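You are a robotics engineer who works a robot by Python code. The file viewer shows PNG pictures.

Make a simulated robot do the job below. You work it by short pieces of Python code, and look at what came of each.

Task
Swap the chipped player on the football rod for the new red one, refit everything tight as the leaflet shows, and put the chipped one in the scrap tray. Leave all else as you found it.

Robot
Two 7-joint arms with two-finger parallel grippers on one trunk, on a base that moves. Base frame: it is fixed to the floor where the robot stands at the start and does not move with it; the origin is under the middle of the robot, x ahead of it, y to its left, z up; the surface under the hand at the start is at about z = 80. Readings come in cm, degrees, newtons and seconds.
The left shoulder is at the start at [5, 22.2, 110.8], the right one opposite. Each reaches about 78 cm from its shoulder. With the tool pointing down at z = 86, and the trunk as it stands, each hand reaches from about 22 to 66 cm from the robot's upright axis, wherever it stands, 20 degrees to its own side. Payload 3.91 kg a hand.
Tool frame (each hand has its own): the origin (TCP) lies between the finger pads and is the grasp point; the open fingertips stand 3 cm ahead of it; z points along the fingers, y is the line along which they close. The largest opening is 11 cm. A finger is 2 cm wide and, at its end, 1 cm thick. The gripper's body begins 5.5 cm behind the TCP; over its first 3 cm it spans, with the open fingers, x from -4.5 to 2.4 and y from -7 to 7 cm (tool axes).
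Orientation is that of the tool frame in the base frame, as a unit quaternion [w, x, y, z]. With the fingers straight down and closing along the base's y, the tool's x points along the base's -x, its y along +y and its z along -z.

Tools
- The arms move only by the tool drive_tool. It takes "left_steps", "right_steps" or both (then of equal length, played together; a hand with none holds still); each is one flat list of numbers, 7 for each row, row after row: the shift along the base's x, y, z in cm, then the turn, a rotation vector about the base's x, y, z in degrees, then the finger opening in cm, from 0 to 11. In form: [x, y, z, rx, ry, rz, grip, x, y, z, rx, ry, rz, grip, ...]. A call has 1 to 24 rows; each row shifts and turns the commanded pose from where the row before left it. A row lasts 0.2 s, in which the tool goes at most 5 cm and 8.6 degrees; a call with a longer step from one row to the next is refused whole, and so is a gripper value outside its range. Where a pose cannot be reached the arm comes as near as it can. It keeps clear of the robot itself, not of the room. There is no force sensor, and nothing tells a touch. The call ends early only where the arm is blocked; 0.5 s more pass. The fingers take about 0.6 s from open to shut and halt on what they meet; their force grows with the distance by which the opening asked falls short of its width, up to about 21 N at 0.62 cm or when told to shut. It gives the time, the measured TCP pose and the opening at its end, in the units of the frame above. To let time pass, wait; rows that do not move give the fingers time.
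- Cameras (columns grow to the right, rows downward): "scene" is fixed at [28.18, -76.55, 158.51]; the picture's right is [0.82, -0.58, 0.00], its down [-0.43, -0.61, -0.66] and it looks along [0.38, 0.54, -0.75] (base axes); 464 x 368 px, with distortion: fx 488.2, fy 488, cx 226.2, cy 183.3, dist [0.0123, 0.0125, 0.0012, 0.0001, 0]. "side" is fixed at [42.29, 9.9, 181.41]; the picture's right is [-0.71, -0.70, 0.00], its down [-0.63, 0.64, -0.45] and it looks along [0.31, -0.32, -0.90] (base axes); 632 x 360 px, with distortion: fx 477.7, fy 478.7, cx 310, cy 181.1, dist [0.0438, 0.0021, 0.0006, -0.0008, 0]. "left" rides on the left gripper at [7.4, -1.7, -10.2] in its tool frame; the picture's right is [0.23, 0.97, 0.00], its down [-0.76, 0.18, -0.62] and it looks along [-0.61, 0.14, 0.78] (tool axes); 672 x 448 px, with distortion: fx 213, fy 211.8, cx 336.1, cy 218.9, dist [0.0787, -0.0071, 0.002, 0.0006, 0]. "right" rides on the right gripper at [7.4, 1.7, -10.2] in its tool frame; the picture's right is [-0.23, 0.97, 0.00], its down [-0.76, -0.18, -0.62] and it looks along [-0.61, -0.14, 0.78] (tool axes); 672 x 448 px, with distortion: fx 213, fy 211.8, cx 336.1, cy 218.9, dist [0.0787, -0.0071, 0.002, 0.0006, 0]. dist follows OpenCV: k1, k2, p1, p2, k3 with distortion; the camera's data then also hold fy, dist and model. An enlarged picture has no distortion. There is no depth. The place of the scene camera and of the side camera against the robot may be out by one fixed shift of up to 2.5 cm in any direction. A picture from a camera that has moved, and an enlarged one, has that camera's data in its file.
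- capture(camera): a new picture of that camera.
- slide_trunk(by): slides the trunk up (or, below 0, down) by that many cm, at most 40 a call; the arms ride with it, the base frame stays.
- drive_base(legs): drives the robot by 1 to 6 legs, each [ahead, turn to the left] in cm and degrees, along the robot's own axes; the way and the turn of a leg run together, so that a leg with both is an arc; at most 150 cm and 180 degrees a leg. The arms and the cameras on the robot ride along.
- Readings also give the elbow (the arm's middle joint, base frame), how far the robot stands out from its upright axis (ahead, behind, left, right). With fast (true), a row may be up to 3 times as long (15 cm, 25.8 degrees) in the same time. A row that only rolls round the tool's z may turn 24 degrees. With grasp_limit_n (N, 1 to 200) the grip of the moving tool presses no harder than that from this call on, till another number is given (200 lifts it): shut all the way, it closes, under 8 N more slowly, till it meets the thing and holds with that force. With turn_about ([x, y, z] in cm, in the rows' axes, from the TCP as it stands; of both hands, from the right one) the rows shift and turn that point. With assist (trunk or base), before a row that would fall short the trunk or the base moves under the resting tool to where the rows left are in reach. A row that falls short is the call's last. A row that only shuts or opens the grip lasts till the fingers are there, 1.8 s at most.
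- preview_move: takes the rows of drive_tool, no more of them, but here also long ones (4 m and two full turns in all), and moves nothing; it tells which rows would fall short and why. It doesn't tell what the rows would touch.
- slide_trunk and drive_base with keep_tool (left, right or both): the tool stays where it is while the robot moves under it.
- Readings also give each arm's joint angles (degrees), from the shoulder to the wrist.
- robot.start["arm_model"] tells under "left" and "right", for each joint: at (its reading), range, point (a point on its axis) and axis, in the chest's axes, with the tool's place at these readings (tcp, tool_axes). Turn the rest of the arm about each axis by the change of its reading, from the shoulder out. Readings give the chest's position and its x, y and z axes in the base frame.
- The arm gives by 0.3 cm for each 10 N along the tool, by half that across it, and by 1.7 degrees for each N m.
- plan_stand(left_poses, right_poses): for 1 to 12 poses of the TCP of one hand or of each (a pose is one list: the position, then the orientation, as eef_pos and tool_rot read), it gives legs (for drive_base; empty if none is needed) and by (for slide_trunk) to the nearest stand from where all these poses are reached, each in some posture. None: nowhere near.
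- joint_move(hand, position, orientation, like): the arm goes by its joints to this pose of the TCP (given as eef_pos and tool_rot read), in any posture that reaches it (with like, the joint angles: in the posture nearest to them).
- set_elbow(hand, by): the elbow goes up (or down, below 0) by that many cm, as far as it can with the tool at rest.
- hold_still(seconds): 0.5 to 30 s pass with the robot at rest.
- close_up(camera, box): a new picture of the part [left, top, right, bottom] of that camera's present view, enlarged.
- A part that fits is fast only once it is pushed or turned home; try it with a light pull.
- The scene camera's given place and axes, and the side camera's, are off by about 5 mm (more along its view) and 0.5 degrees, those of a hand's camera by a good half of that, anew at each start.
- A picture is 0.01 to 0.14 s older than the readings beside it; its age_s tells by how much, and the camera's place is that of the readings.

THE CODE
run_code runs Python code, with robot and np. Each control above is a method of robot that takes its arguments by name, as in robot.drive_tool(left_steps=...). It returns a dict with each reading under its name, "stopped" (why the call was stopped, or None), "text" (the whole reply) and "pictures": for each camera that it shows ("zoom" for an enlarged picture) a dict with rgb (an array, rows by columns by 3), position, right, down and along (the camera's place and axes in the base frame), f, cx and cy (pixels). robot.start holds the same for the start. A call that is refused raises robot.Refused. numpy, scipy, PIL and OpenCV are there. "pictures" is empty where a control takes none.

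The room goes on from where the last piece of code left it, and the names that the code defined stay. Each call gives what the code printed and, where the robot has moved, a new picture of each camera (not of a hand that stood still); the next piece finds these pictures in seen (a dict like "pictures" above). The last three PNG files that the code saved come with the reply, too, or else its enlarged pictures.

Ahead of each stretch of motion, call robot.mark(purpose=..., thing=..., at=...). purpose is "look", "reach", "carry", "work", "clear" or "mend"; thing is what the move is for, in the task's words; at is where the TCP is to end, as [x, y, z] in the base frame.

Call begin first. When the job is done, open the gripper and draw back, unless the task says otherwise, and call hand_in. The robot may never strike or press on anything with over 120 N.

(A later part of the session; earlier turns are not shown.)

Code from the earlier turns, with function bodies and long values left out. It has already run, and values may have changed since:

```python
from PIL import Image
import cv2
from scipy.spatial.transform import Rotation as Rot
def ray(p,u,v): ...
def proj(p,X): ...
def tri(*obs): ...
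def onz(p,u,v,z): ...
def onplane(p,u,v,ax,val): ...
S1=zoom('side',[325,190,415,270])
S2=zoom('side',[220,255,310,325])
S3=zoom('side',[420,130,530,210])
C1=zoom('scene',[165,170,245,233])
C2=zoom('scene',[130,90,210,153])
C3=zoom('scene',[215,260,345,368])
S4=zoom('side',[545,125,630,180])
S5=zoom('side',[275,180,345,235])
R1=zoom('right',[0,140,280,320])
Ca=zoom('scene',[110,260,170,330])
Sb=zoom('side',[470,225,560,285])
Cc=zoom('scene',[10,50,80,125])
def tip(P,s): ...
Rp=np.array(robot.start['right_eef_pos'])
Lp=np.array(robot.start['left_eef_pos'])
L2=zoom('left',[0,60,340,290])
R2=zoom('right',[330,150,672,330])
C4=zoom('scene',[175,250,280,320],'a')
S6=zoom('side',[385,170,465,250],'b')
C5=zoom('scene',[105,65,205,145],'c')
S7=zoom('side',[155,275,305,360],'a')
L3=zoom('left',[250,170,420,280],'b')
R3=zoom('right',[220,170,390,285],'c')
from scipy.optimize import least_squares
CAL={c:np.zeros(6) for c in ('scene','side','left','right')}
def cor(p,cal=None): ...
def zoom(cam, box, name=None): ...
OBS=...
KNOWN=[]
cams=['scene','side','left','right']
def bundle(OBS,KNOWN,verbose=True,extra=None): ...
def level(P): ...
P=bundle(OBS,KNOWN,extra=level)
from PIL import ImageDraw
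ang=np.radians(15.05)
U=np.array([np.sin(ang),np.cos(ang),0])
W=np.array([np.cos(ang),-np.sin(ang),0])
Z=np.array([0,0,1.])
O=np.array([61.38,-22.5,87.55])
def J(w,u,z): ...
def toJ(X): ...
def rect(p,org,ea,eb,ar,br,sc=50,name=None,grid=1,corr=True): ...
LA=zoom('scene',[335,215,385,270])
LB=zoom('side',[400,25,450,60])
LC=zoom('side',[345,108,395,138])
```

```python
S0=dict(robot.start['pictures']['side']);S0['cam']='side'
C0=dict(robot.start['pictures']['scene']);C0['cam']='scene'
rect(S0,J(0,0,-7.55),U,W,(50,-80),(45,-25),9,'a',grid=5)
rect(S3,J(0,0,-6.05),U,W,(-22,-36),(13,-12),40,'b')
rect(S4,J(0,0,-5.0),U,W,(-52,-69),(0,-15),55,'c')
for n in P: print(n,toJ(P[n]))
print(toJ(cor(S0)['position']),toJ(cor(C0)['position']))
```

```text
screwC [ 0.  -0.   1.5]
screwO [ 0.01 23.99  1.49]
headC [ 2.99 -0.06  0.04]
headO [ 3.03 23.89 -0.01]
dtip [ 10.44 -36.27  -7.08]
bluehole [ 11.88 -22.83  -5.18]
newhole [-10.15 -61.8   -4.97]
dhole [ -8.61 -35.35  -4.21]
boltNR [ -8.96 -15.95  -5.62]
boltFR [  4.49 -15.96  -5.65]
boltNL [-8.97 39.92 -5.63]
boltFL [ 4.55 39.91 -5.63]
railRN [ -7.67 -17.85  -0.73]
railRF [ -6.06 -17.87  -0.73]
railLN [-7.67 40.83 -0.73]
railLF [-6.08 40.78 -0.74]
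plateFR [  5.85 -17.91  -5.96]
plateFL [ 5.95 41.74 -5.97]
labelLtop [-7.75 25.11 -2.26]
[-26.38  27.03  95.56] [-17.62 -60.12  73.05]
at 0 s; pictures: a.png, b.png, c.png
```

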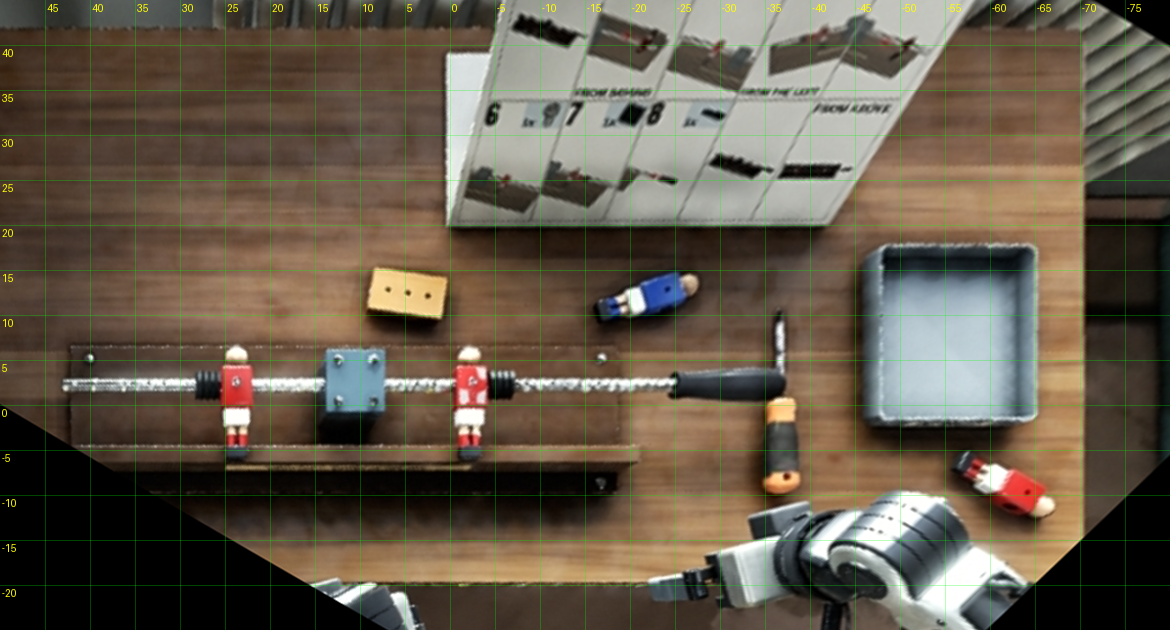

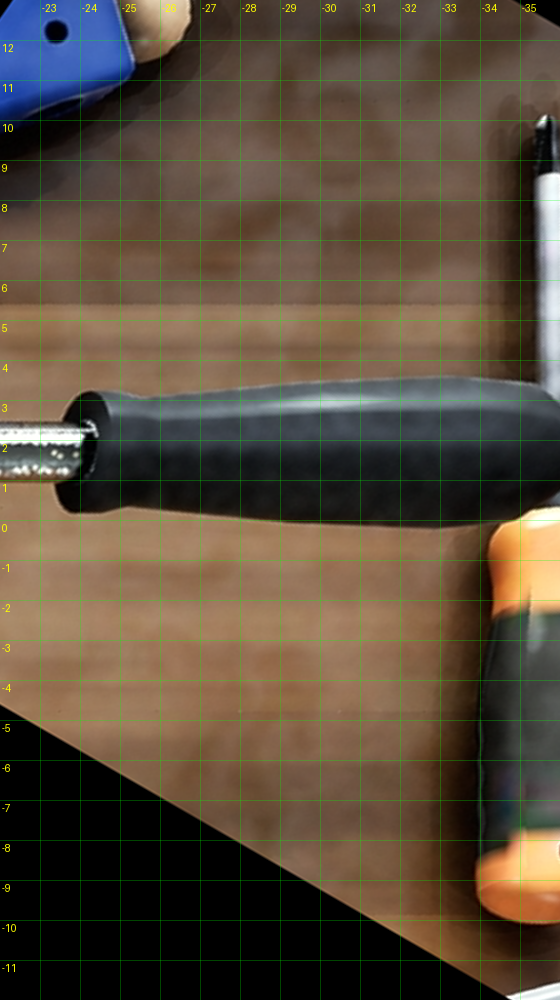

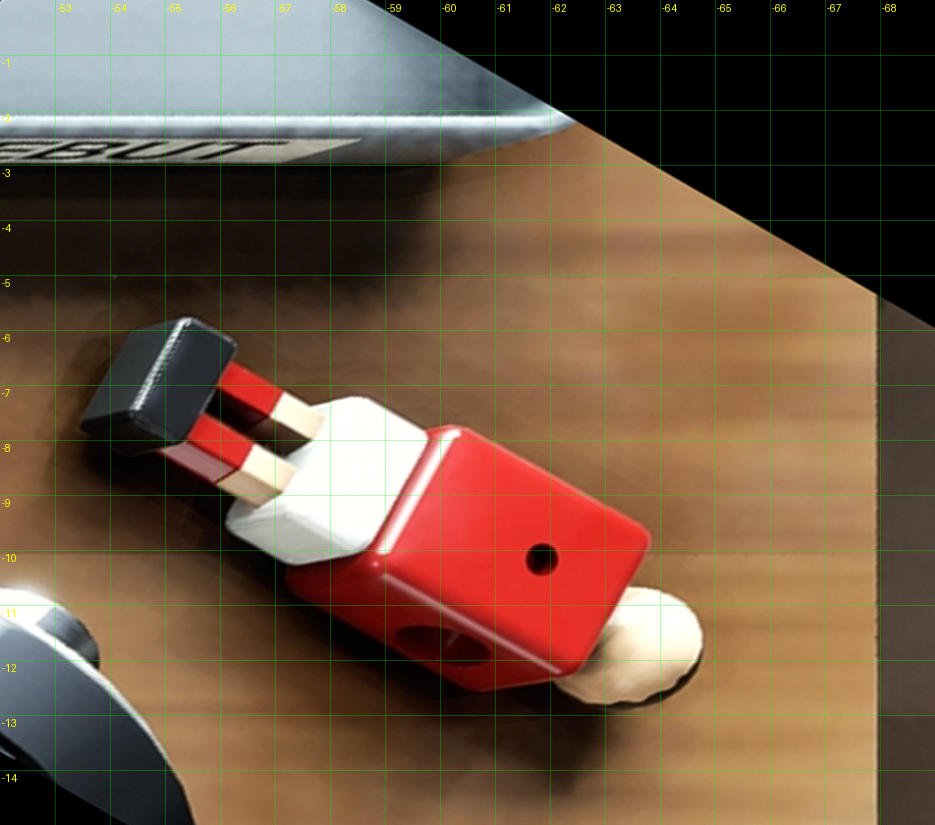

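```python
AM=robot.start['arm_model']
def fk(hand,q):
    m=AM[hand]; R=np.eye(3); t=np.zeros(3); pts=[]
    for i in range(7):
        a=np.array(m['axis'][i]);a/=np.linalg.norm(a); p=np.array(m['point'][i]); pts.append(R@p+t)
        Ri=Rot.from_rotvec(a*np.radians(q[i]-m['at'][i])).as_matrix()
        t=R@(p-Ri@p)+t; R=R@Ri
    return R@np.array(m['tcp'])+t, R@np.array(m['tool_axes']).T, np.array(pts)
def ik(hand,pos,R,q0,chest,Rc):
    p=Rc.T@(pos-chest); Rt=Rc.T@R; rg=np.array(AM[hand]['range'])
    def f(q):
        a,b,_=fk(hand,q); return np.r_[a-p,Rot.from_matrix(b@Rt.T).as_rotvec()*30,(q-q0)*0.0005,((q-rg.mean(1))/(rg[:,1]-rg[:,0])*2)**4*0.1]
    s=least_squares(f,np.clip(q0,rg[:,0]+1,rg[:,1]-1),bounds=(rg[:,0],rg[:,1])); return s.x,np.linalg.norm(s.fun[:6])
def dirJ(a): a=np.radians(a); return np.cos(a)*W+np.sin(a)*U
def Rdown(psi): x=dirJ(psi); z=-Z; return np.stack([x,np.cross(z,x),z],1)
def Rside(th): z=dirJ(th); x=Z; return np.stack([x,np.cross(z,x),z],1)
def quat(R): q=Rot.from_matrix(R).as_quat(); return [q[3],q[0],q[1],q[2]]
def Rq(q): return Rot.from_quat([q[1],q[2],q[3],q[0]]).as_matrix()
RP=[('handle',J(0,-24,1.8),Rdown(90)),('pulled',J(0,-33,1.8),Rdown(90)),('bumper',J(0,-3,1.9),Rdown(90)),('park',J(-12,-26,-4.3),Rdown(90)),('driver',J(-2,-35.7,-4.3),Rdown(180)),('over',J(-5,-10,17),Rside(55)),('chip',J(-3.3,0,1.9),Rdown(180)),('off',J(-3.3,-31,1.9),Rdown(180)),('new',J(-8.5,-59,-4.3),Rdown(61)),('tray',J(3,-53,-3),Rdown(180))]
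LP=[('over',J(-5,-10,23),Rdown(180)),('screw',J(0,0,18),Rdown(180)),('wait',J(-5,18,26),Rdown(180))]
for wb,ub,dz in ((-47,-14,0),(-48,-13,4)):
    ch=J(wb,ub,0);ch[2]=110.87+dz;Rc=np.stack([W,U,Z],1);print(ch)
    for hand,PP in (('right',RP),('left',LP)):
        q=np.array(AM[hand]['at'])
        for n,p,R in PP:
            q,e=ik(hand,p,R,q,ch,Rc); print(hand,n,q.round(0),round(e,2),'elbow',toJ(ch+Rc@fk(hand,q)[2][3]).round(0))
print(robot.plan_stand(right_poses=[list(p)+quat(R) for n,p,R in RP],left_poses=[list(p)+quat(R) for n,p,R in LP])['text'])
```

```text
[ 12.36 -23.82 110.87]
right handle [-66. 147.  57. 103. 106. -63. 151.] 4.95 elbow [-18. -51.  33.]
right pulled [-65. 146.  49.  96. 110. -63. 139.] 0.0 elbow [-18. -52.  33.]
right bumper [-66. 147.  65. 113. 103. -55. 164.] 20.58 elbow [-18. -51.  33.]
right park [-66. 147.  46. 123.  92. -53. 172.] 2.3 elbow [-18. -51.  33.]
right driver [-66. 146.  38.  99. 108. -51.  50.] 0.0 elbow [-18. -52.  32.]
right over [-66. 147.  52. 130. 144.  45. 137.] 1.08 elbow [-18. -51.  33.]
right chip [-66. 147.  67. 117. 103. -54.  79.] 22.12 elbow [-18. -51.  33.]
right off [-64. 145.  50. 104. 107. -63.  58.] 0.0 elbow [-19. -52.  33.]
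right new [-43. 117.   8.  98. 108. -52. 133.] 0.0 elbow [-31. -63.  32.]
right tray [-65. 136.  29.  76. 123. -56.  12.] 0.0 elbow [-21. -56.  31.]
left over [ 125.   18. -101.   87.  -57.   93. -114.] 0.0 elbow [-18.  16.  39.]
left screw [ 119.   31. -106.   88.  -65.   91. -127.] 0.0 elbow [-19.  22.  36.]
left wait [ 136.   56. -112.   91.  -65.  107. -146.] 0.0 elbow [-29.  32.  36.]
[ 11.65 -22.59 114.87]
right handle [-66. 147.  50. 103. 105. -56. 149.] 6.21 elbow [-19. -50.  37.]
right pulled [-66. 147.  43.  95. 111. -56. 137.] 1.02 elbow [-19. -50.  36.]
right bumper [-66. 147.  60. 113. 102. -50. 163.] 21.23 elbow [-19. -50.  37.]
right park [-66. 147.  39. 121.  89. -45. 170.] 4.04 elbow [-19. -50.  36.]
right driver [-66. 147.  31.  99. 110. -43.  47.] 2.06 elbow [-19. -51.  36.]
right over [-66. 147.  44. 128. 134.  46. 145.] 2.49 elbow [-19. -50.  36.]
right chip [-66. 147.  62. 117. 101. -50.  78.] 22.66 elbow [-19. -50.  37.]
right off [-66. 147.  45. 102. 106. -56.  55.] 0.36 elbow [-19. -50.  36.]
right new [-54. 122.   9.  91. 115. -43. 128.] 0.0 elbow [-29. -60.  35.]
right tray [-66. 147.  11.  72. 147. -44.  -2.] 0.83 elbow [-19. -51.  36.]
left over [ 119.   17. -101.   88.  -62.   90. -112.] 0.0 elbow [-17.  16.  41.]
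left screw [ 113.   30. -105.   88.  -70.   88. -125.] 0.0 elbow [-18.  22.  37.]
left wait [ 129.   57. -110.   94.  -68.  102. -144.] 0.0 elbow [-29.  33.  38.]
legs: [[0.0, -56.3], [27.04, 0.0], [0.0, 56.3]]
by: 10.0
at 0 s; pictures: scene, side
```

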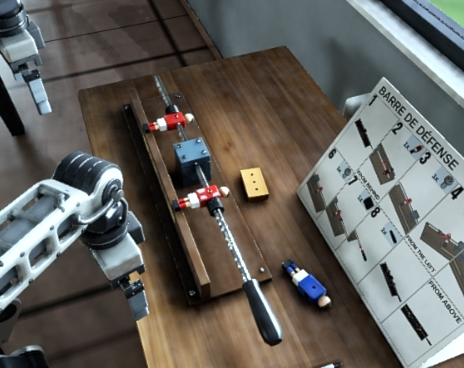

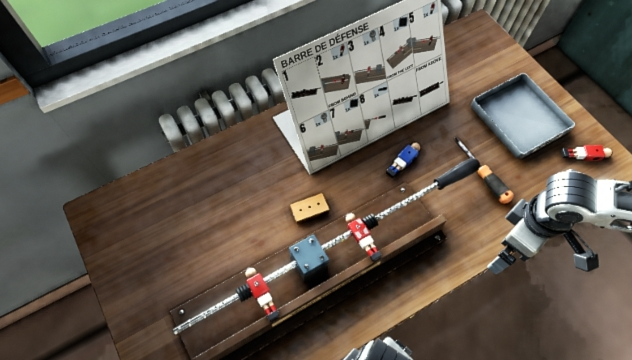

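```python
def ik(hand,pos,R,q0,chest,Rc,wq=0.0005,wl=0.1):
    p=Rc.T@(pos-chest); Rt=Rc.T@R; rg=np.array(AM[hand]['range'])
    def f(q):
        a,b,_=fk(hand,q); return np.r_[a-p,Rot.from_matrix(b@Rt.T).as_rotvec()*30,(q-q0)*wq,((q-rg.mean(1))/(rg[:,1]-rg[:,0])*2)**4*wl]
    s=least_squares(f,np.clip(q0,rg[:,0]+1,rg[:,1]-1),bounds=(rg[:,0],rg[:,1]),max_nfev=60); return s.x,np.linalg.norm(s.fun[:6])
wb,ub,dz=-47,-14,5
ch=J(wb,ub,0);ch[2]=110.87+dz;Rc=np.stack([W,U,Z],1)
for q0 in ([90,30,80,90,70,-90,100],[90,30,80,90,-110,90,-80],[60,40,60,90,60,-90,100]):
    q=np.array(q0,float);print('--')
    for n,p,R in RP:
        q,e=ik('right',p,R,q,ch,Rc); print(n,q.round(0),round(e,2),'elbow',toJ(ch+Rc@fk('right',q)[2][3]).round(0))
print(robot.preview_move(right_steps=[10,0,0,0,0,-90,6])['text'])
```

```text
--
handle [ 66.  26. -71.  90.  68. -98. 149.] 0.0 elbow [-17. -47.  18.]
pulled [ 78.  42. -88.  94.  81. -85. 143.] 0.0 elbow [-19. -55.  24.]
bumper [ 81. -12. -91.  54.  82. -85. 156.] 0.0 elbow [-14. -28.  24.]
park [ 54.  38. -76. 116.  60. -93. 163.] 0.0 elbow [-22. -53.  14.]
driver [ 69.  46. -88.  96.  74. -79.  51.] 0.0 elbow [-21. -56.  21.]
over [  6.  -4. -21. 126.  44. -53. 148.] 0.0 elbow [-37. -33.  -1.]
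chip [ 78. -15. -88.  56.  77. -88.  71.] 0.0 elbow [-14. -27.  22.]
off [ 83.  43. -96. 103.  83. -81.  61.] 0.0 elbow [-19. -55.  25.]
new [ 64.  78. -85.  94.  83. -70. 136.] 0.0 elbow [-35. -65.  25.]
tray [ 72.  55. -86.  73.  84. -77.  18.] 0.0 elbow [-24. -60.  23.]
--
handle [  75.   28.  -83.   90. -104.   90.  -29.] 0.0 elbow [-16. -48.  21.]
pulled [ 83.  42. -95.  94. -96.  81. -37.] 0.0 elbow [-19. -55.  25.]
bumper [ 83. -12. -96.  54. -93.  83. -24.] 0.0 elbow [-13. -28.  25.]
park [  76.   38. -102.  116. -109.   77.   -9.] 0.0 elbow [-18. -53.  22.]
driver [  78.   46.  -99.   96. -101.   73. -128.] 0.0 elbow [-20. -56.  23.]
over [ 63.  41. -86. 125. -24. -29. -91.] 0.0 elbow [-21. -54.  18.]
chip [  86.  -16. -101.   56.  -88.   80. -108.] 0.0 elbow [-14. -26.  26.]
off [  87.   42. -101.  103.  -95.   78. -119.] 0.0 elbow [-19. -55.  27.]
new [ 68.  78. -90.  94. -96.  69. -44.] 0.0 elbow [-35. -65.  25.]
tray [  76.   55.  -92.   73.  -93.   74. -162.] 0.0 elbow [-24. -60.  24.]
--
handle [ 65.  26. -70.  90.  68. -98. 148.] 0.0 elbow [-17. -47.  17.]
pulled [ 78.  42. -87.  94.  81. -85. 143.] 0.0 elbow [-19. -55.  23.]
bumper [ 80. -12. -91.  54.  82. -85. 156.] 0.0 elbow [-14. -28.  24.]
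park [ 54.  38. -76. 116.  60. -93. 163.] 0.0 elbow [-22. -53.  14.]
driver [ 69.  46. -88.  96.  74. -79.  51.] 0.0 elbow [-21. -56.  21.]
over [  6.  -4. -21. 126.  44. -53. 148.] 0.0 elbow [-37. -33.  -1.]
chip [ 78. -15. -88.  56.  77. -88.  71.] 0.0 elbow [-14. -27.  22.]
off [ 83.  43. -96. 103.  83. -81.  61.] 0.0 elbow [-19. -55.  25.]
new [ 64.  78. -85.  94.  83. -70. 136.] 0.0 elbow [-35. -65.  25.]
tray [ 72.  55. -86.  73.  84. -77.  18.] 0.0 elbow [-24. -60.  23.]
every row is in reach
at 0 s; pictures: scene, side
```

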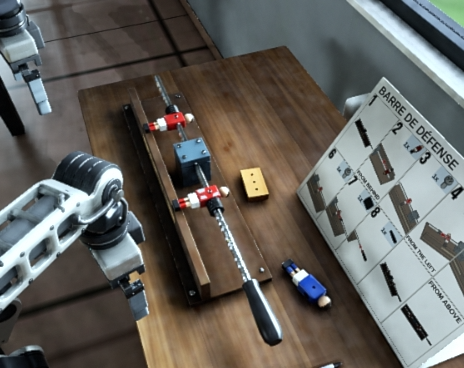

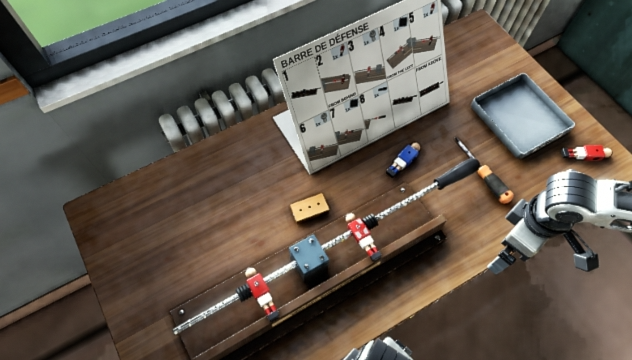

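```python
R0=dict(robot.start['pictures']['right']);R0['cam']='right'
L0=dict(robot.start['pictures']['left']);L0['cam']='left'
print(toJ(onz(cor(R0),225,77,0)),toJ(onz(cor(R0),500,85,0)),toJ(onz(cor(L0),380,125,0)),toJ(onz(cor(L0),570,143,0)))
print(toJ(onz(cor(R0),160,104,76)),toJ(onz(cor(R0),590,115,76)))
ch=J(-47,-14,0);ch[2]=110.87
q=np.array([70,30,-80,90,70,-90,140.])
for n,p,R in RP:
    q,e=ik('right',p,R,q,ch,Rc); print(n,q.round(0),round(e,2),'elbow',toJ(ch+Rc@fk('right',q)[2][3]).round(0))
```

```text
[-15.01 -65.95 -87.55] [-14.87  50.55 -87.55] [-15.88  49.79 -87.55] [-52.33 143.19 -87.55]
[-19.96 -44.27 -11.55] [-19.89  16.2  -11.55]
handle [ 89.  28. -94.  91.  89. -86. 153.] 0.0 elbow [-15. -49.  23.]
pulled [ 93.  42. -99.  96.  91. -83. 143.] 0.0 elbow [-19. -55.  24.]
bumper [ 90. -11. -96.  56.  94. -85. 157.] 0.0 elbow [-13. -29.  23.]
park [ 70.  40. -86. 120.  73. -90. 169.] 0.0 elbow [-19. -54.  15.]
driver [ 80.  48. -93.  99.  82. -81.  52.] 0.0 elbow [-21. -57.  20.]
over [ 13.  -7. -21. 129.  39. -61. 156.] 0.0 elbow [-34. -32.  -5.]
chip [ 85. -14. -88.  58.  84. -90.  73.] 0.0 elbow [-14. -27.  21.]
off [ 93.  43. -98. 104.  90. -84.  61.] 0.0 elbow [-19. -55.  24.]
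new [ 74.  81. -89.  98.  86. -76. 136.] 0.0 elbow [-36. -65.  22.]
tray [ 81.  58. -90.  76.  87. -81.  19.] 0.0 elbow [-25. -60.  21.]
at 0 s; pictures: none, as the robot has not moved
```

```python
robot.mark(purpose='reach',thing='handle of the football rod',at=[float(v) for v in J(0,-24,9)])
r=robot.drive_base(legs=[[0,-62.4],[26.8,0],[0,47.4]])
print(r['text'])
ST=r
```

```text
time_s: 7.0
left_eef_pos: [52.55, -31.21, 109.36]
left_tool_rot: [0.0, 0.121, 0.993, 0.0]
left_grip_width: 11.03
left_joint angles: [107.9, 16.1, -78.9, 89.7, -72.3, 105.6, -102.3]
left_elbow: [51.31, -3.59, 120.07]
right_eef_pos: [39.83, -67.79, 100.74]
right_tool_rot: [0.0, 0.119, 0.993, 0.0]
right_grip_width: 11.02
right_joint angles: [-17.2, 116.3, 19.5, 112.1, 113.5, -81.2, 28.6]
right_elbow: [11.52, -73.39, 123.18]
trunk travel left (down, up): [-35.0, 13.2]
robot x, y, heading: [13.03, -23.24, -13.8]
stands out: [44.9, 29.3, 34.8, 55.8]
chest position: [12.83, -23.39, 110.78]
chest axes: [[0.9709, -0.2396, 0.0], [0.2396, 0.9709, -0.0002], [0.0001, 0.0001, 1.0]]
at 7 s; pictures: scene, right, left, side
```

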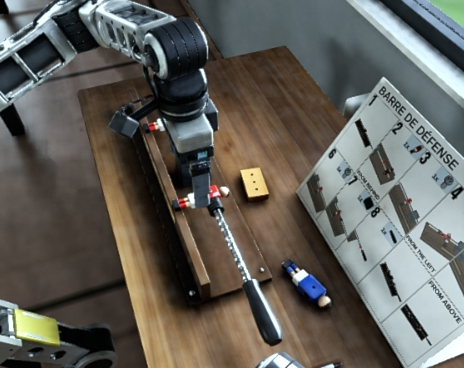

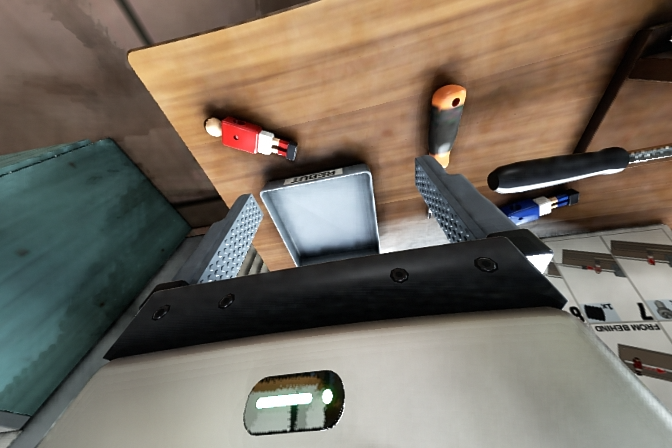

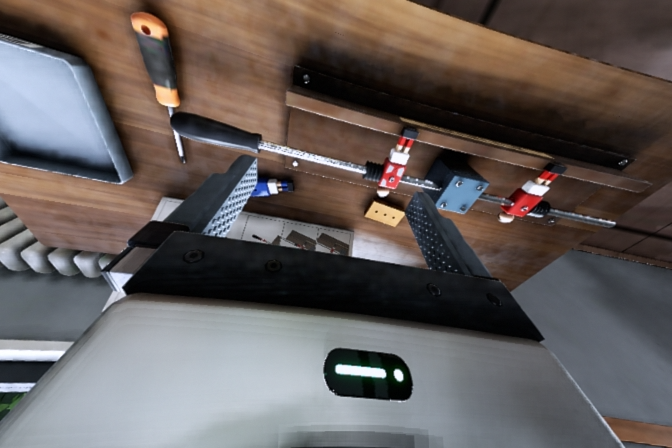

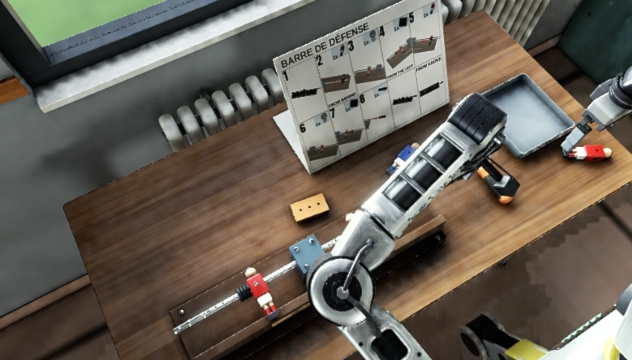

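```python
SZ={'scene':(464,368),'side':(632,360),'left':(672,448),'right':(672,448)}
def cap(cam):
    p=robot.capture(camera=cam)['pictures'][cam]; p['cam']=cam; return p
def zat(cam,X,mag=6,name=None,full=None):
    p=full or cap(cam); q=cor(p); Xc=np.array(X)-q['position']
    u,v=proj(q,X)[0]; w,h=SZ[cam]; a,b=w/mag/2,h/mag/2
    u=np.clip(u,a,w-a); v=np.clip(v,b,h-b)
    return zoom(cam,[u-a,v-b,u+a,v+b],name)
def montage(items,name,half=45,sc=3,cols=4):
    tiles=[]
    for lab,p,X in items:
        u,v=proj(cor(p),X)[0]
        M=np.array([[sc,0,-(u-half)*sc],[0,sc,-(v-half)*sc]],float)
        I=Image.fromarray(cv2.warpAffine(np.ascontiguousarray(p['rgb']),M,(2*half*sc,2*half*sc),flags=cv2.INTER_CUBIC)); d=ImageDraw.Draw(I,'RGBA'); c=half*sc
        for t in range(-40,41,10):
            d.line([(c+t*sc,0),(c+t*sc,2*c)],fill=(0,255,0,150 if t==0 else 45)); d.line([(0,c+t*sc),(2*c,c+t*sc)],fill=(0,255,0,150 if t==0 else 45))
        d.text((3,3),f'{lab} {u:.1f},{v:.1f}',fill=(255,255,0,255)); tiles.append(I)
    s=2*half*sc; rows=-(-len(tiles)//cols); M=Image.new('RGB',(s*cols,s*rows))
    for i,t in enumerate(tiles): M.paste(t,((i%cols)*s,(i//cols)*s))
    M.save(name+'.png')
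fl=cap('left');fr=cap('right')
IL=[(n,zat('left',P[n],5,full=fl),P[n]) for n in ('screwC','screwO','headC','dtip','dhole','boltNR','boltFR','boltNL','boltFL','railRN','railRF','railLF')]
montage(IL,'a')
IR=[(n,zat('right',P[n],5,full=fr),P[n]) for n in ('newhole','dhole','dtip','bluehole','boltNR','railRN','railRF','boltFR')]
montage(IR,'b')
zat('left',J(-3,-35.7,-6),4,'c');
```

```text
at 7 s; pictures: a.png, b.png, c.png
```

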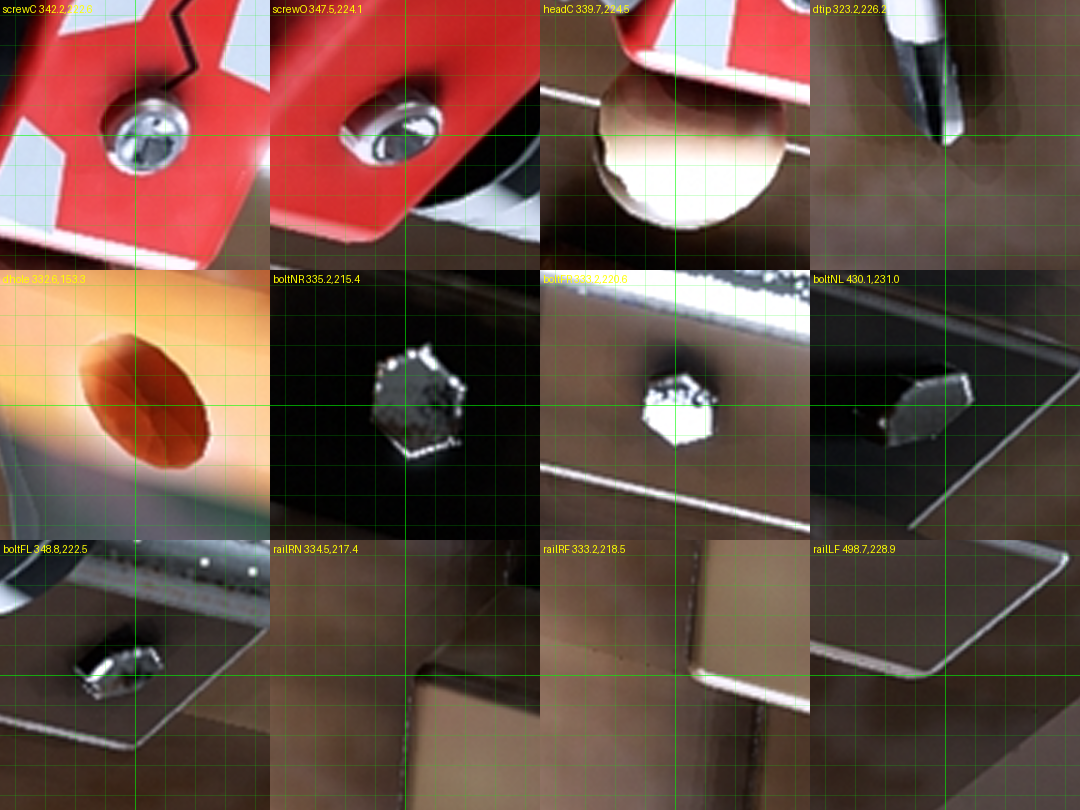

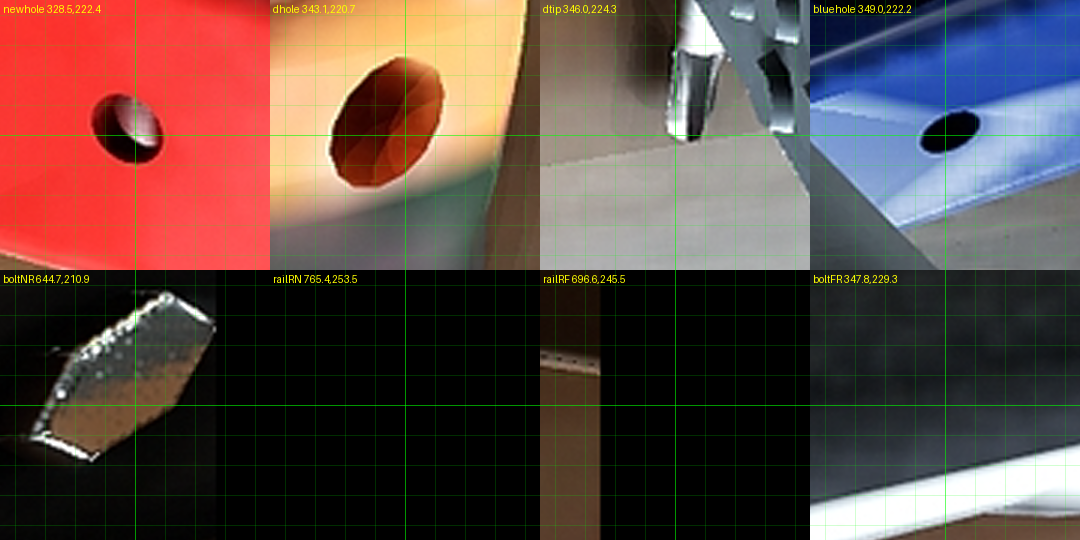

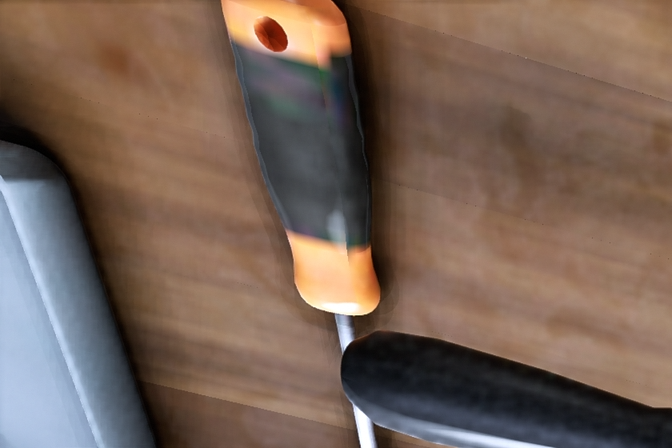

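```python
def addobs(items,offs):
    for (n,p,X),o in zip(items,offs):
        if o is None: continue
        u,v=proj(cor(p),X)[0]; OBS.setdefault(n,[]).append((p,u+o[0],v+o[1]))
addobs(IL,[(3.7,1.3),(.7,1.7),(5.7,1.7),(1.7,2.3),(3.3,-1.3),(4.7,-.7),(1,3),(-5,1.7),(-3.7,-.3),(3.3,0),(5.7,.3),(-6,.3)])
addobs(IR,[(-2.7,-2),(-6,-4.3),(3.7,1.7),(1.7,-1),(-3.3,-9),None,None,None])
P=bundle(OBS,KNOWN,extra=level)
for n in P: print(n,toJ(P[n]))
D1=zoom('right',[385,70,520,175]); D2=zoom('left',[90,0,255,170])
rect(D1,J(0,0,-6.05),U,W,(-31,-41),(3,-12),60,'a')
rect(D2,J(0,0,-6.05),U,W,(-31,-41),(12,-12),45,'b')
rect(S3,J(0,0,-6.05),U,W,(-31,-41),(12,-12),45,'c')
```

```text
screwC [ 61.4  -22.48  89.11] [0.03, 0.01, 0.01]
screwO [67.66  0.65 89.1 ] [0.02, 0.03, 0.08, 0.03]
headC [ 64.28 -23.28  87.65] [0.05, 0.05, 0.06]
headO [70.55 -0.22 87.59] [0.0, 0.0]
dtip [ 62.06 -60.16  80.62] [0.11, 0.07, 0.03, 0.05]
bluehole [ 66.94 -47.6   82.43] [0.12, 0.03, 0.43, 0.02]
newhole [ 35.48 -79.56  82.47] [0.02, 0.05, 0.01]
dhole [ 43.88 -54.4   83.25] [0.03, 0.03, 0.01, 0.02]
boltNR [ 48.57 -35.54  81.93] [0.05, 0.03, 0.06, 0.17, 0.01, 0.06]
boltFR [ 61.62 -39.08  81.91] [0.05, 0.03, 0.12, 0.2, 0.08]
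boltNL [63.16 18.35 81.92] [0.03, 0.02, 0.01]
boltFL [76.22 14.83 81.92] [0.03, 0.01, 0.03]
railRN [ 49.34 -37.73  86.83] [0.07, 0.06, 0.12, 0.13, 0.03]
railRF [ 50.9  -38.14  86.83] [0.04, 0.03, 0.04, 0.22, 0.02]
railLN [64.64 18.89 86.82] [0.04, 0.04]
railLF [66.17 18.43 86.8 ] [0.01, 0.01, 0.03, 0.04]
plateFR [ 62.39 -41.28  81.65] [0.05, 0.06]
plateFL [78.03 16.23 81.64] [0.06, 0.04]
labelLtop [60.42  3.68 85.39] [0.03, 0.07]
[0.06, 0.14, 0.07] shift [0.43 0.74 1.83]
scene [-0.14 -1.99 -0.99  0.53 -0.43  0.14]
side [-0.81 -0.66 -1.48  0.21 -0.06 -0.05]
left [-0.17 -0.06 -0.23 -0.08 -0.11  0.05]
right [ 0.2  -0.17  0.04  0.13  0.12  0.37]
screwC [0.01 0.02 1.56]
screwO [ 0.05 23.99  1.55]
headC [3.  0.  0.1]
headO [ 3.07 23.89  0.04]
dtip [ 10.44 -36.19  -6.93]
bluehole [ 11.89 -22.8   -5.12]
newhole [-10.19 -61.83  -5.08]
dhole [ -8.61 -35.35  -4.3 ]
boltNR [ -8.99 -15.91  -5.62]
boltFR [  4.54 -15.95  -5.64]
boltNL [-8.89 39.91 -5.63]
boltFL [ 4.63 39.9  -5.63]
railRN [ -7.67 -17.83  -0.72]
railRF [ -6.06 -17.83  -0.72]
railLN [-7.6  40.81 -0.73]
railLF [-6.   40.77 -0.75]
plateFR [  5.86 -17.88  -5.9 ]
plateFL [ 6.02 41.72 -5.91]
labelLtop [-7.73 25.03 -2.16]
at 7 s; pictures: a.png, b.png, c.png
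```

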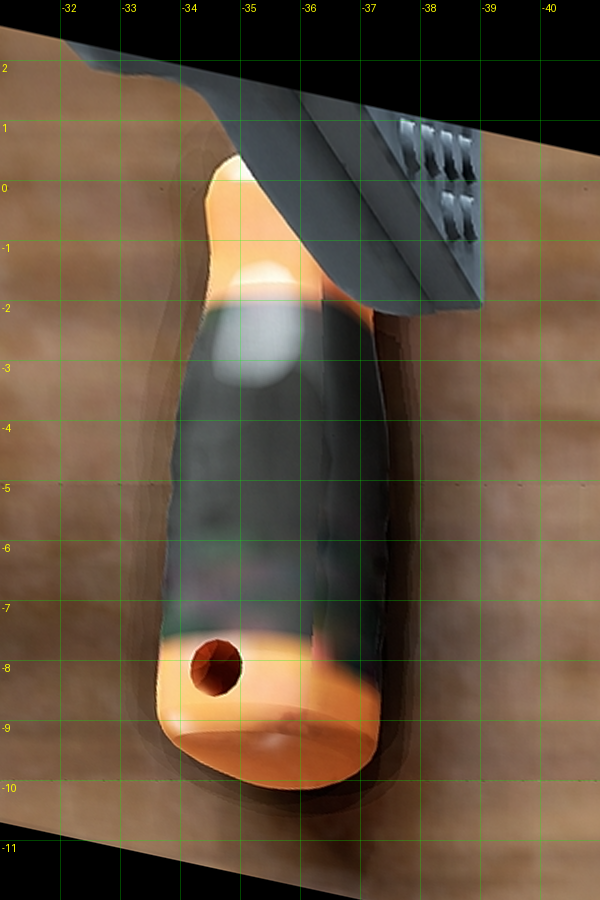

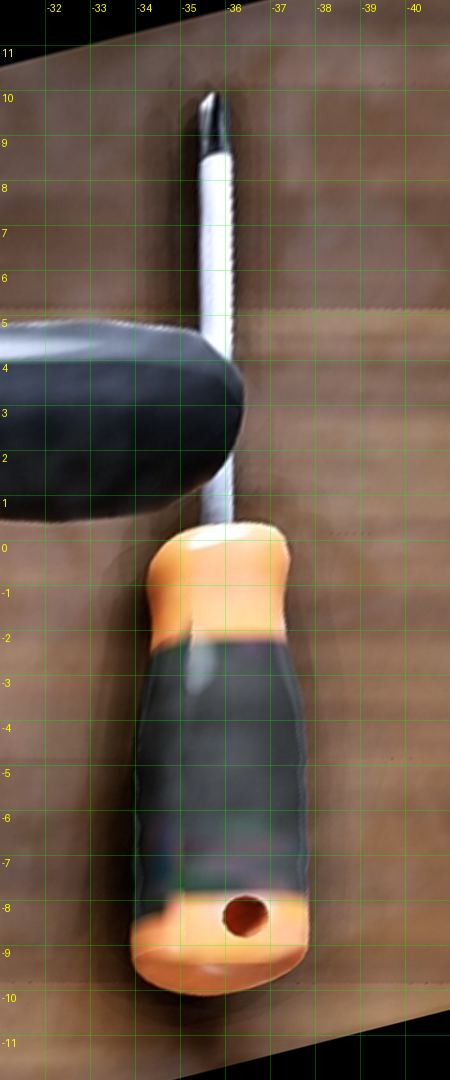

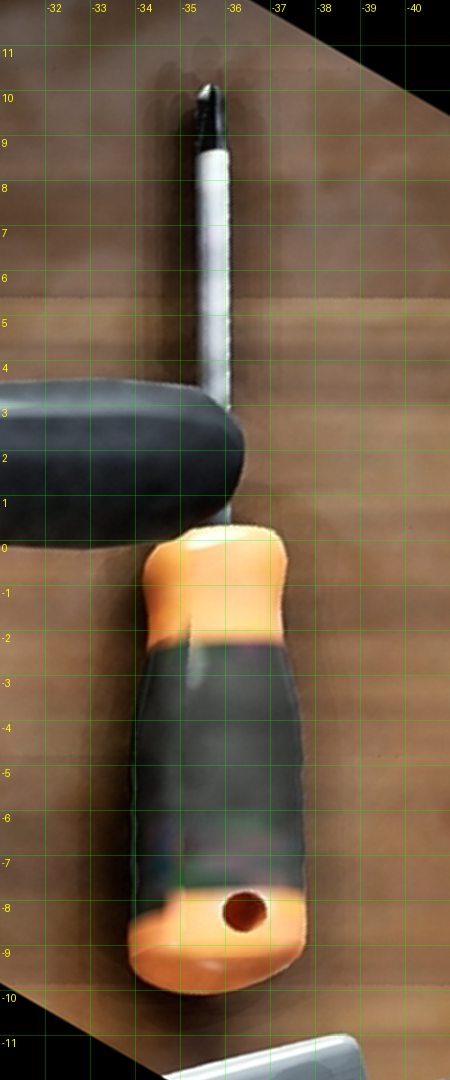

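```python
ang=np.radians(15.14)
U=np.array([np.sin(ang),np.cos(ang),0]); W=np.array([np.cos(ang),-np.sin(ang),0]); O=np.array([61.40,-22.48,87.6])
from scipy.spatial.transform import Slerp
CMD={h:[np.array(ST[h+'_eef_pos']),Rq(ST[h+'_tool_rot']),11.0] for h in ('left','right')}
def path(hand,wps,v=4.0,vr=7.5,blend=1.0,n=None,ease=True):
    """wps: (pos,R,grip[,speed]); returns list of poses, corners rounded"""
    p0,R0_,g0=CMD[hand]; Ps=[p0];Rs=[R0_];Gs=[g0];T=[0.]
    for w in wps:
        p=Ps[-1] if w[0] is None else np.array(w[0],float); R=Rs[-1] if w[1] is None else w[1]; g=Gs[-1] if w[2] is None else w[2]
        sp=w[3] if len(w)>3 else v
        a=np.degrees(np.linalg.norm(Rot.from_matrix(R@Rs[-1].T).as_rotvec()))
        T.append(T[-1]+max(np.linalg.norm(p-Ps[-1])/sp,a/vr,1e-3)); Ps.append(p);Rs.append(R);Gs.append(g)
    T=np.array(T);Ps=np.array(Ps);sl=Slerp(T,Rot.from_matrix(np.array(Rs)))
    b=blend; tot=T[-1]+b; N=n or max(1,int(np.ceil(tot-1e-6))); out=[]
    for k in range(1,N+1):
        t=tot*k/N; ts=np.clip(t-np.linspace(0,b,9),0,T[-1])
        out.append((np.array([np.interp(ts,T,Ps[:,i]).mean() for i in range(3)]),sl(ts).mean().as_matrix(),float(np.interp(ts,T,Gs).mean())))
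    return out
def rows(hand,poses):
    p,R,g=CMD[hand]; out=[]
    for p2,R2_,g2 in poses:
        out.append(list(p2-p)+list(np.degrees(Rot.from_matrix(R2_@R.T).as_rotvec()))+[float(np.clip(g2,0,11))]); p,R=p2,R2_
    return [[float(x) for x in r] for r in out]
def show(r=None):
    r=r or ST
    for h in ('left','right'):
        p=np.array(r[h+'_eef_pos']);R=Rq(r[h+'_tool_rot']); e=np.degrees(Rot.from_matrix(R@CMD[h][1].T).as_rotvec())
        d=p-CMD[h][0]
        print(h,'J',toJ(p),'err',np.array([d@W,d@U,d[2]]),'rot err',np.array([e@W,e@U,e[2]]),'grip',r[h+'_grip_width'],'q',r[h+'_joint angles'])
    print('t',r['time_s'],'stopped',r['stopped'],'chest z',r['chest position'][2])
def play(left=None,right=None,preview=False,quiet=False,**kw):
    global ST
    d={h:list(p) for h,p in (('left',left),('right',right)) if p}
    N=max(len(p) for p in d.values())
    for h in d: d[h]+= [d[h][-1]]*(N-len(d[h]))
    if preview:
        st=max(1,-(-N//24)); a={h+'_steps':sum(rows(h,d[h][::-1][::st][::-1]),[]) for h in d}
        print(N,'rows:',robot.preview_move(**a)['text']); return
    k=-(-N//24); m=-(-N//k)
    for i in range(0,N,m):
        a={h+'_steps':sum(rows(h,d[h][i:i+m]),[]) for h in d}
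        ST=robot.drive_tool(**a,**kw)
        for h in d: CMD[h]=list(d[h][i:i+m][-1])
        if ST['stopped']: print('STOPPED',ST['text']); break
    if not quiet: show()
    return ST
def mark(purpose,thing,at): robot.mark(purpose=purpose,thing=thing,at=[round(float(x),2) for x in at])
pr=path('right',[(J(0,-22.2,9),Rdown(90),5.5)])
pl=path('left',[(J(-10,17,22),Rdown(180),11)],v=4.5)
play(left=pl,right=pr,preview=True)
play(right=path('right',[(J(0,-22.2,9),Rdown(90),5.5),(J(0,-22.2,2),None,None)]),preview=True)
```

```text
14 rows: right hand would fall short: row 12, 13, 14 (row 12: joint 1, 2 at its end (1 is at the shoulder); short by 0.8 cm and 2.0 degrees; another posture of the arm reaches the last pose; with assist the robot looks for a place from which the rows are in reach)
15 rows: right hand would fall short: row 12, 13, 14, 15 (row 12: joint 1, 2 at its end (1 is at the shoulder); short by 2.3 cm and 7.0 degrees; another posture of the arm reaches the last pose; with assist the robot looks for a place from which the rows are in reach)
at 7 s; pictures: scene, side
```

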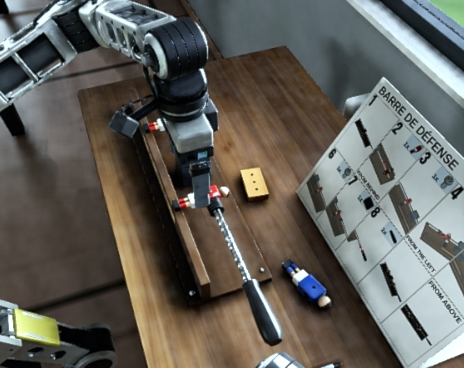

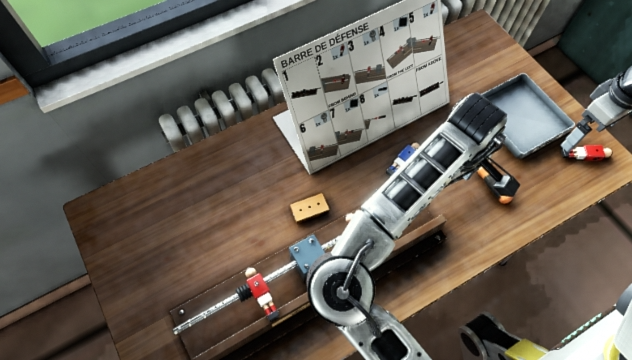

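```python
ch=np.array(ST['chest position']);Rc=np.array(ST['chest axes']).T
qs=np.array(ST['right_joint angles'])
qt,e=ik('right',J(0,-22.2,10),Rdown(90),np.array([89,28,-94,91,89,-86,153.]),ch,Rc); print(qt,e)
for t in np.linspace(0,1,11):
    p,R,pts=fk('right',qs+(qt-qs)*t); print(round(t,1),toJ(ch+Rc@p).round(1),(Rc@R)[:,2].round(2),'elbow',toJ(ch+Rc@pts[3]).round(0))
```

```text
[ 108.94   26.92 -104.92   91.6   106.75  -83.7   152.83] 0.00029502974547369816
0.0 [ -9.  -49.2  13.2] [ 0. -0. -1.] elbow [-35. -62.  36.]
0.1 [ -9.8 -52.3  11.9] [ 0.07  0.11 -0.99] elbow [-38. -64.  32.]
0.2 [ -9.9 -52.9   9.6] [ 0.13  0.24 -0.96] elbow [-39. -65.  28.]
0.3 [ -9.  -51.1   7.1] [ 0.17  0.36 -0.92] elbow [-38. -65.  23.]
0.4 [ -7.3 -47.3   5.2] [ 0.17  0.48 -0.86] elbow [-36. -65.  19.]
0.5 [ -5.3 -42.    4.3] [ 0.14  0.55 -0.82] elbow [-32. -63.  17.]
0.6 [ -3.7 -36.1   4.6] [ 0.07  0.58 -0.81] elbow [-27. -61.  16.]
0.7 [ -2.6 -30.5   5.5] [-0.    0.54 -0.84] elbow [-22. -58.  18.]
0.8 [ -2.  -26.    6.7] [-0.05  0.43 -0.9 ] elbow [-18. -55.  21.]
0.9 [ -1.3 -23.1   8.1] [-0.05  0.24 -0.97] elbow [-16. -51.  26.]
1.0 [  0.  -22.2  10. ] [-0.  0. -1.] elbow [-15. -47.  32.]
at 7 s; pictures: none, as the robot has not moved
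```

```python
for tgt in (J(-2,-25,17),J(0,-22.2,15)):
  qt,e=ik('right',tgt,Rdown(90),np.array([85,28,-85,91,85,-86,153.]),ch,Rc,wq=0.003); print(qt,e)
  for t in np.linspace(0,1,9):
    p,R,pts=fk('right',qs+(qt-qs)*t); T=[toJ(ch+Rc@(p+R@np.array(o))) for o in ((0,6.5,3),(0,-6.5,3),(9,1.7,-10))]
    print(round(t,2),toJ(ch+Rc@p).round(1),'low',[round(x[2],1) for x in T],'elbow',toJ(ch+Rc@pts[3]).round(0))
```

```text
[ 103.3    32.95  -83.63   94.87  102.54 -102.41  155.2 ] 0.0008860519439138372
0.0 [ -9.  -49.2  13.2] low [np.float64(10.2), np.float64(10.2), np.float64(23.2)] elbow [-35. -62.  36.]
0.12 [-10.1 -52.7  12.5] low [np.float64(10.4), np.float64(8.7), np.float64(22.7)] elbow [-38. -64.  31.]
0.25 [-10.2 -53.   10.5] low [np.float64(9.2), np.float64(6.1), np.float64(21.7)] elbow [-39. -65.  26.]
0.38 [ -8.9 -50.4   8.6] low [np.float64(7.6), np.float64(4.2), np.float64(21.0)] elbow [-37. -65.  21.]
0.5 [ -6.7 -45.6   7.9] low [np.float64(6.6), np.float64(4.0), np.float64(21.0)] elbow [-33. -64.  18.]
0.62 [ -4.5 -39.6   8.8] low [np.float64(6.8), np.float64(5.6), np.float64(22.0)] elbow [-28. -62.  17.]
0.75 [ -3.1 -33.5  10.9] low [np.float64(8.1), np.float64(8.3), np.float64(23.8)] elbow [-22. -58.  19.]
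0.88 [ -2.3 -28.5  13.7] low [np.float64(10.4), np.float64(11.3), np.float64(25.6)] elbow [-18. -54.  23.]
1.0 [ -2. -25.  17.] low [np.float64(14.0), np.float64(14.0), np.float64(27.0)] elbow [-16. -50.  29.]
[ 100.61   27.03  -84.37   88.82   99.38 -100.53  154.4 ] 0.0007976722642836603
0.0 [ -9.  -49.2  13.2] low [np.float64(10.2), np.float64(10.2), np.float64(23.2)] elbow [-35. -62.  36.]
0.12 [ -9.9 -53.   12.1] low [np.float64(10.1), np.float64(8.3), np.float64(22.4)] elbow [-38. -64.  31.]
0.25 [ -9.7 -53.4   9.7] low [np.float64(8.4), np.float64(5.2), np.float64(21.0)] elbow [-39. -65.  25.]
0.38 [ -8.1 -50.6   7.2] low [np.float64(6.2), np.float64(2.8), np.float64(19.7)] elbow [-37. -65.  20.]
0.5 [ -5.6 -45.3   6.1] low [np.float64(4.8), np.float64(2.3), np.float64(19.3)] elbow [-32. -63.  17.]
0.62 [ -3.1 -38.6   6.8] low [np.float64(4.7), np.float64(3.7), np.float64(20.1)] elbow [-27. -61.  16.]
0.75 [ -1.4 -31.9   8.8] low [np.float64(5.9), np.float64(6.4), np.float64(21.7)] elbow [-21. -57.  17.]
0.88 [ -0.5 -26.1  11.7] low [np.float64(8.3), np.float64(9.3), np.float64(23.5)] elbow [-16. -52.  22.]
1.0 [  0.  -22.2  15. ] low [np.float64(12.0), np.float64(12.0), np.float64(25.0)] elbow [-14. -47.  28.]
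at 7 s; pictures: none, as the robot has not moved
```

```python
mark('clear','left hand out of the way of the rod',J(-10,17,22))
play(left=path('left',[(J(-10,17,22),Rdown(180),11)],v=4.5))
mark('reach','handle',J(0,-22.2,2))
tgt=J(0,-22.5,16)
ST=robot.joint_move(hand='right',position=[float(x) for x in tgt],orientation=[float(x) for x in quat(Rdown(90))],like=[98,27,-84,89,97,-101,154])
CMD['right']=[tgt,Rdown(90),11.0]
show()
```

```text
left J [-10.16  17.15  22.  ] err [-0.16  0.15  0.  ] rot err [-0.24  0.08  0.32] grip 11.03 q [116.1, 64.9, -86.6, 108.2, -69.8, 111.7, -133.4]
right J [ -8.98 -49.39  13.13] err [ 0.01 -0.02 -0.01] rot err [0. 0. 0.] grip 11.02 q [-17.3, 116.2, 19.5, 112.1, 113.4, -81.2, 28.6]
t 9.2 stopped None chest z 110.83
left J [-10.16  17.11  22.03] err [-0.16  0.11  0.03] rot err [-0.14  0.21  0.32] grip 11.03 q [117.5, 64.5, -87.6, 107.7, -69.2, 111.9, -133.4]
right J [  0.03 -22.48  15.98] err [ 0.03  0.02 -0.02] rot err [0.   0.   0.19] grip 11.02 q [98.8, 26.6, -79.3, 88.0, 97.6, -104.8, 154.2]
t 13.4 stopped None chest z 110.31
at 13 s; pictures: scene, right, left, side
```

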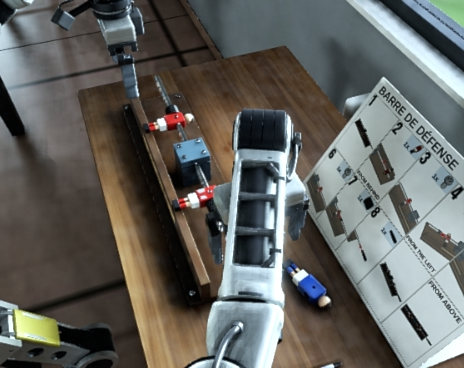

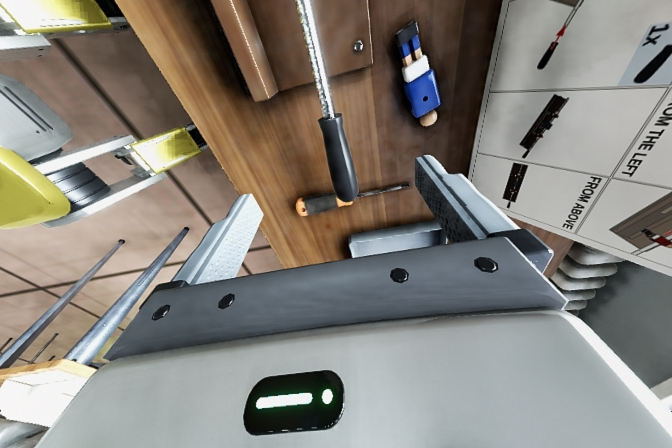

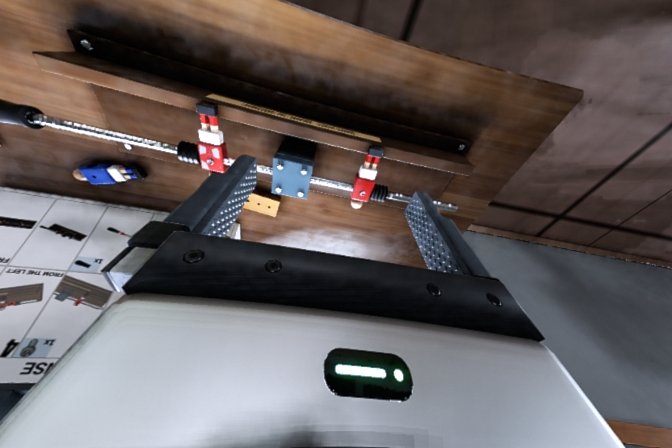

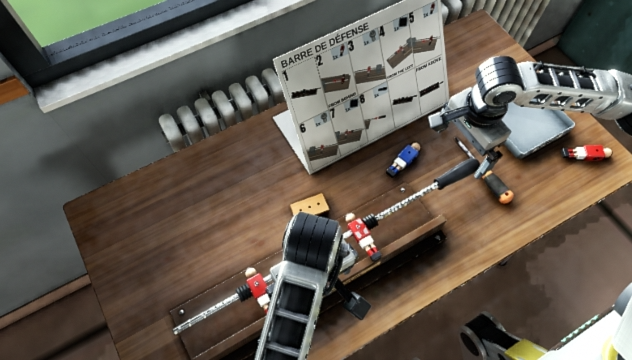

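```python
H1=zoom('right',[250,50,430,215])
rect(H1,O,W,U,(-4,6),(-15,-34),45,'a')
fr=cap('right')
IR2=[(n,zat('right',P[n],5,full=fr),P[n]) for n in ('dhole','dtip','bluehole','railRN','railRF','boltFR','plateFR')]
montage(IR2,'b')
```

```text
at 13 s; pictures: a.png, b.png
```

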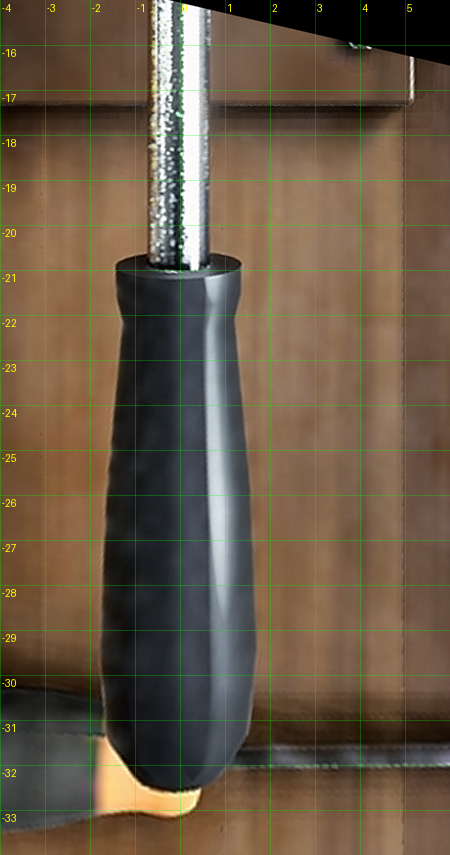

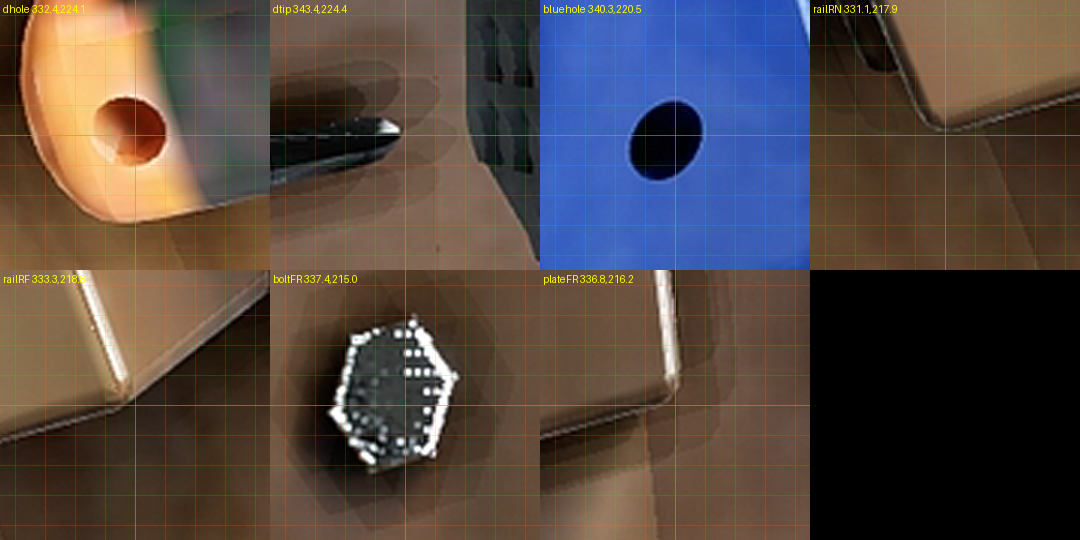

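```python
addobs(IR2,[(-1.7,-1.3),(-1.5,-1.5),(-3,1.7),(-1.5,-2),(-3,-1.5),(-3.5,-3),(0,-3)])
mark('reach','handle',J(0,-22.2,2))
pr=path('right',[(J(0,-22.2,6),Rdown(90),5.0),(J(0,-22.2,2.0),None,4.5,2.5)])
pr+=[(pr[-1][0],pr[-1][1],0.0)]
play(right=pr)
HREF=zoom('right',[250,90,430,270],'a'); HREFst=ST
```

```text
left J [-10.14  17.11  22.02] err [-0.14  0.11  0.02] rot err [-0.14  0.21  0.32] grip 11.03 q [117.2, 64.7, -87.7, 108.0, -69.4, 111.5, -133.4]
right J [ -0.   -22.28   1.92] err [-0.   -0.08 -0.08] rot err [-0.16 -0.02  0.19] grip 2.7 q [87.9, 28.5, -91.4, 92.8, 87.9, -87.9, 155.5]
t 15.4 stopped None chest z 110.69
at 15 s; pictures: scene, right, side, a.png
```

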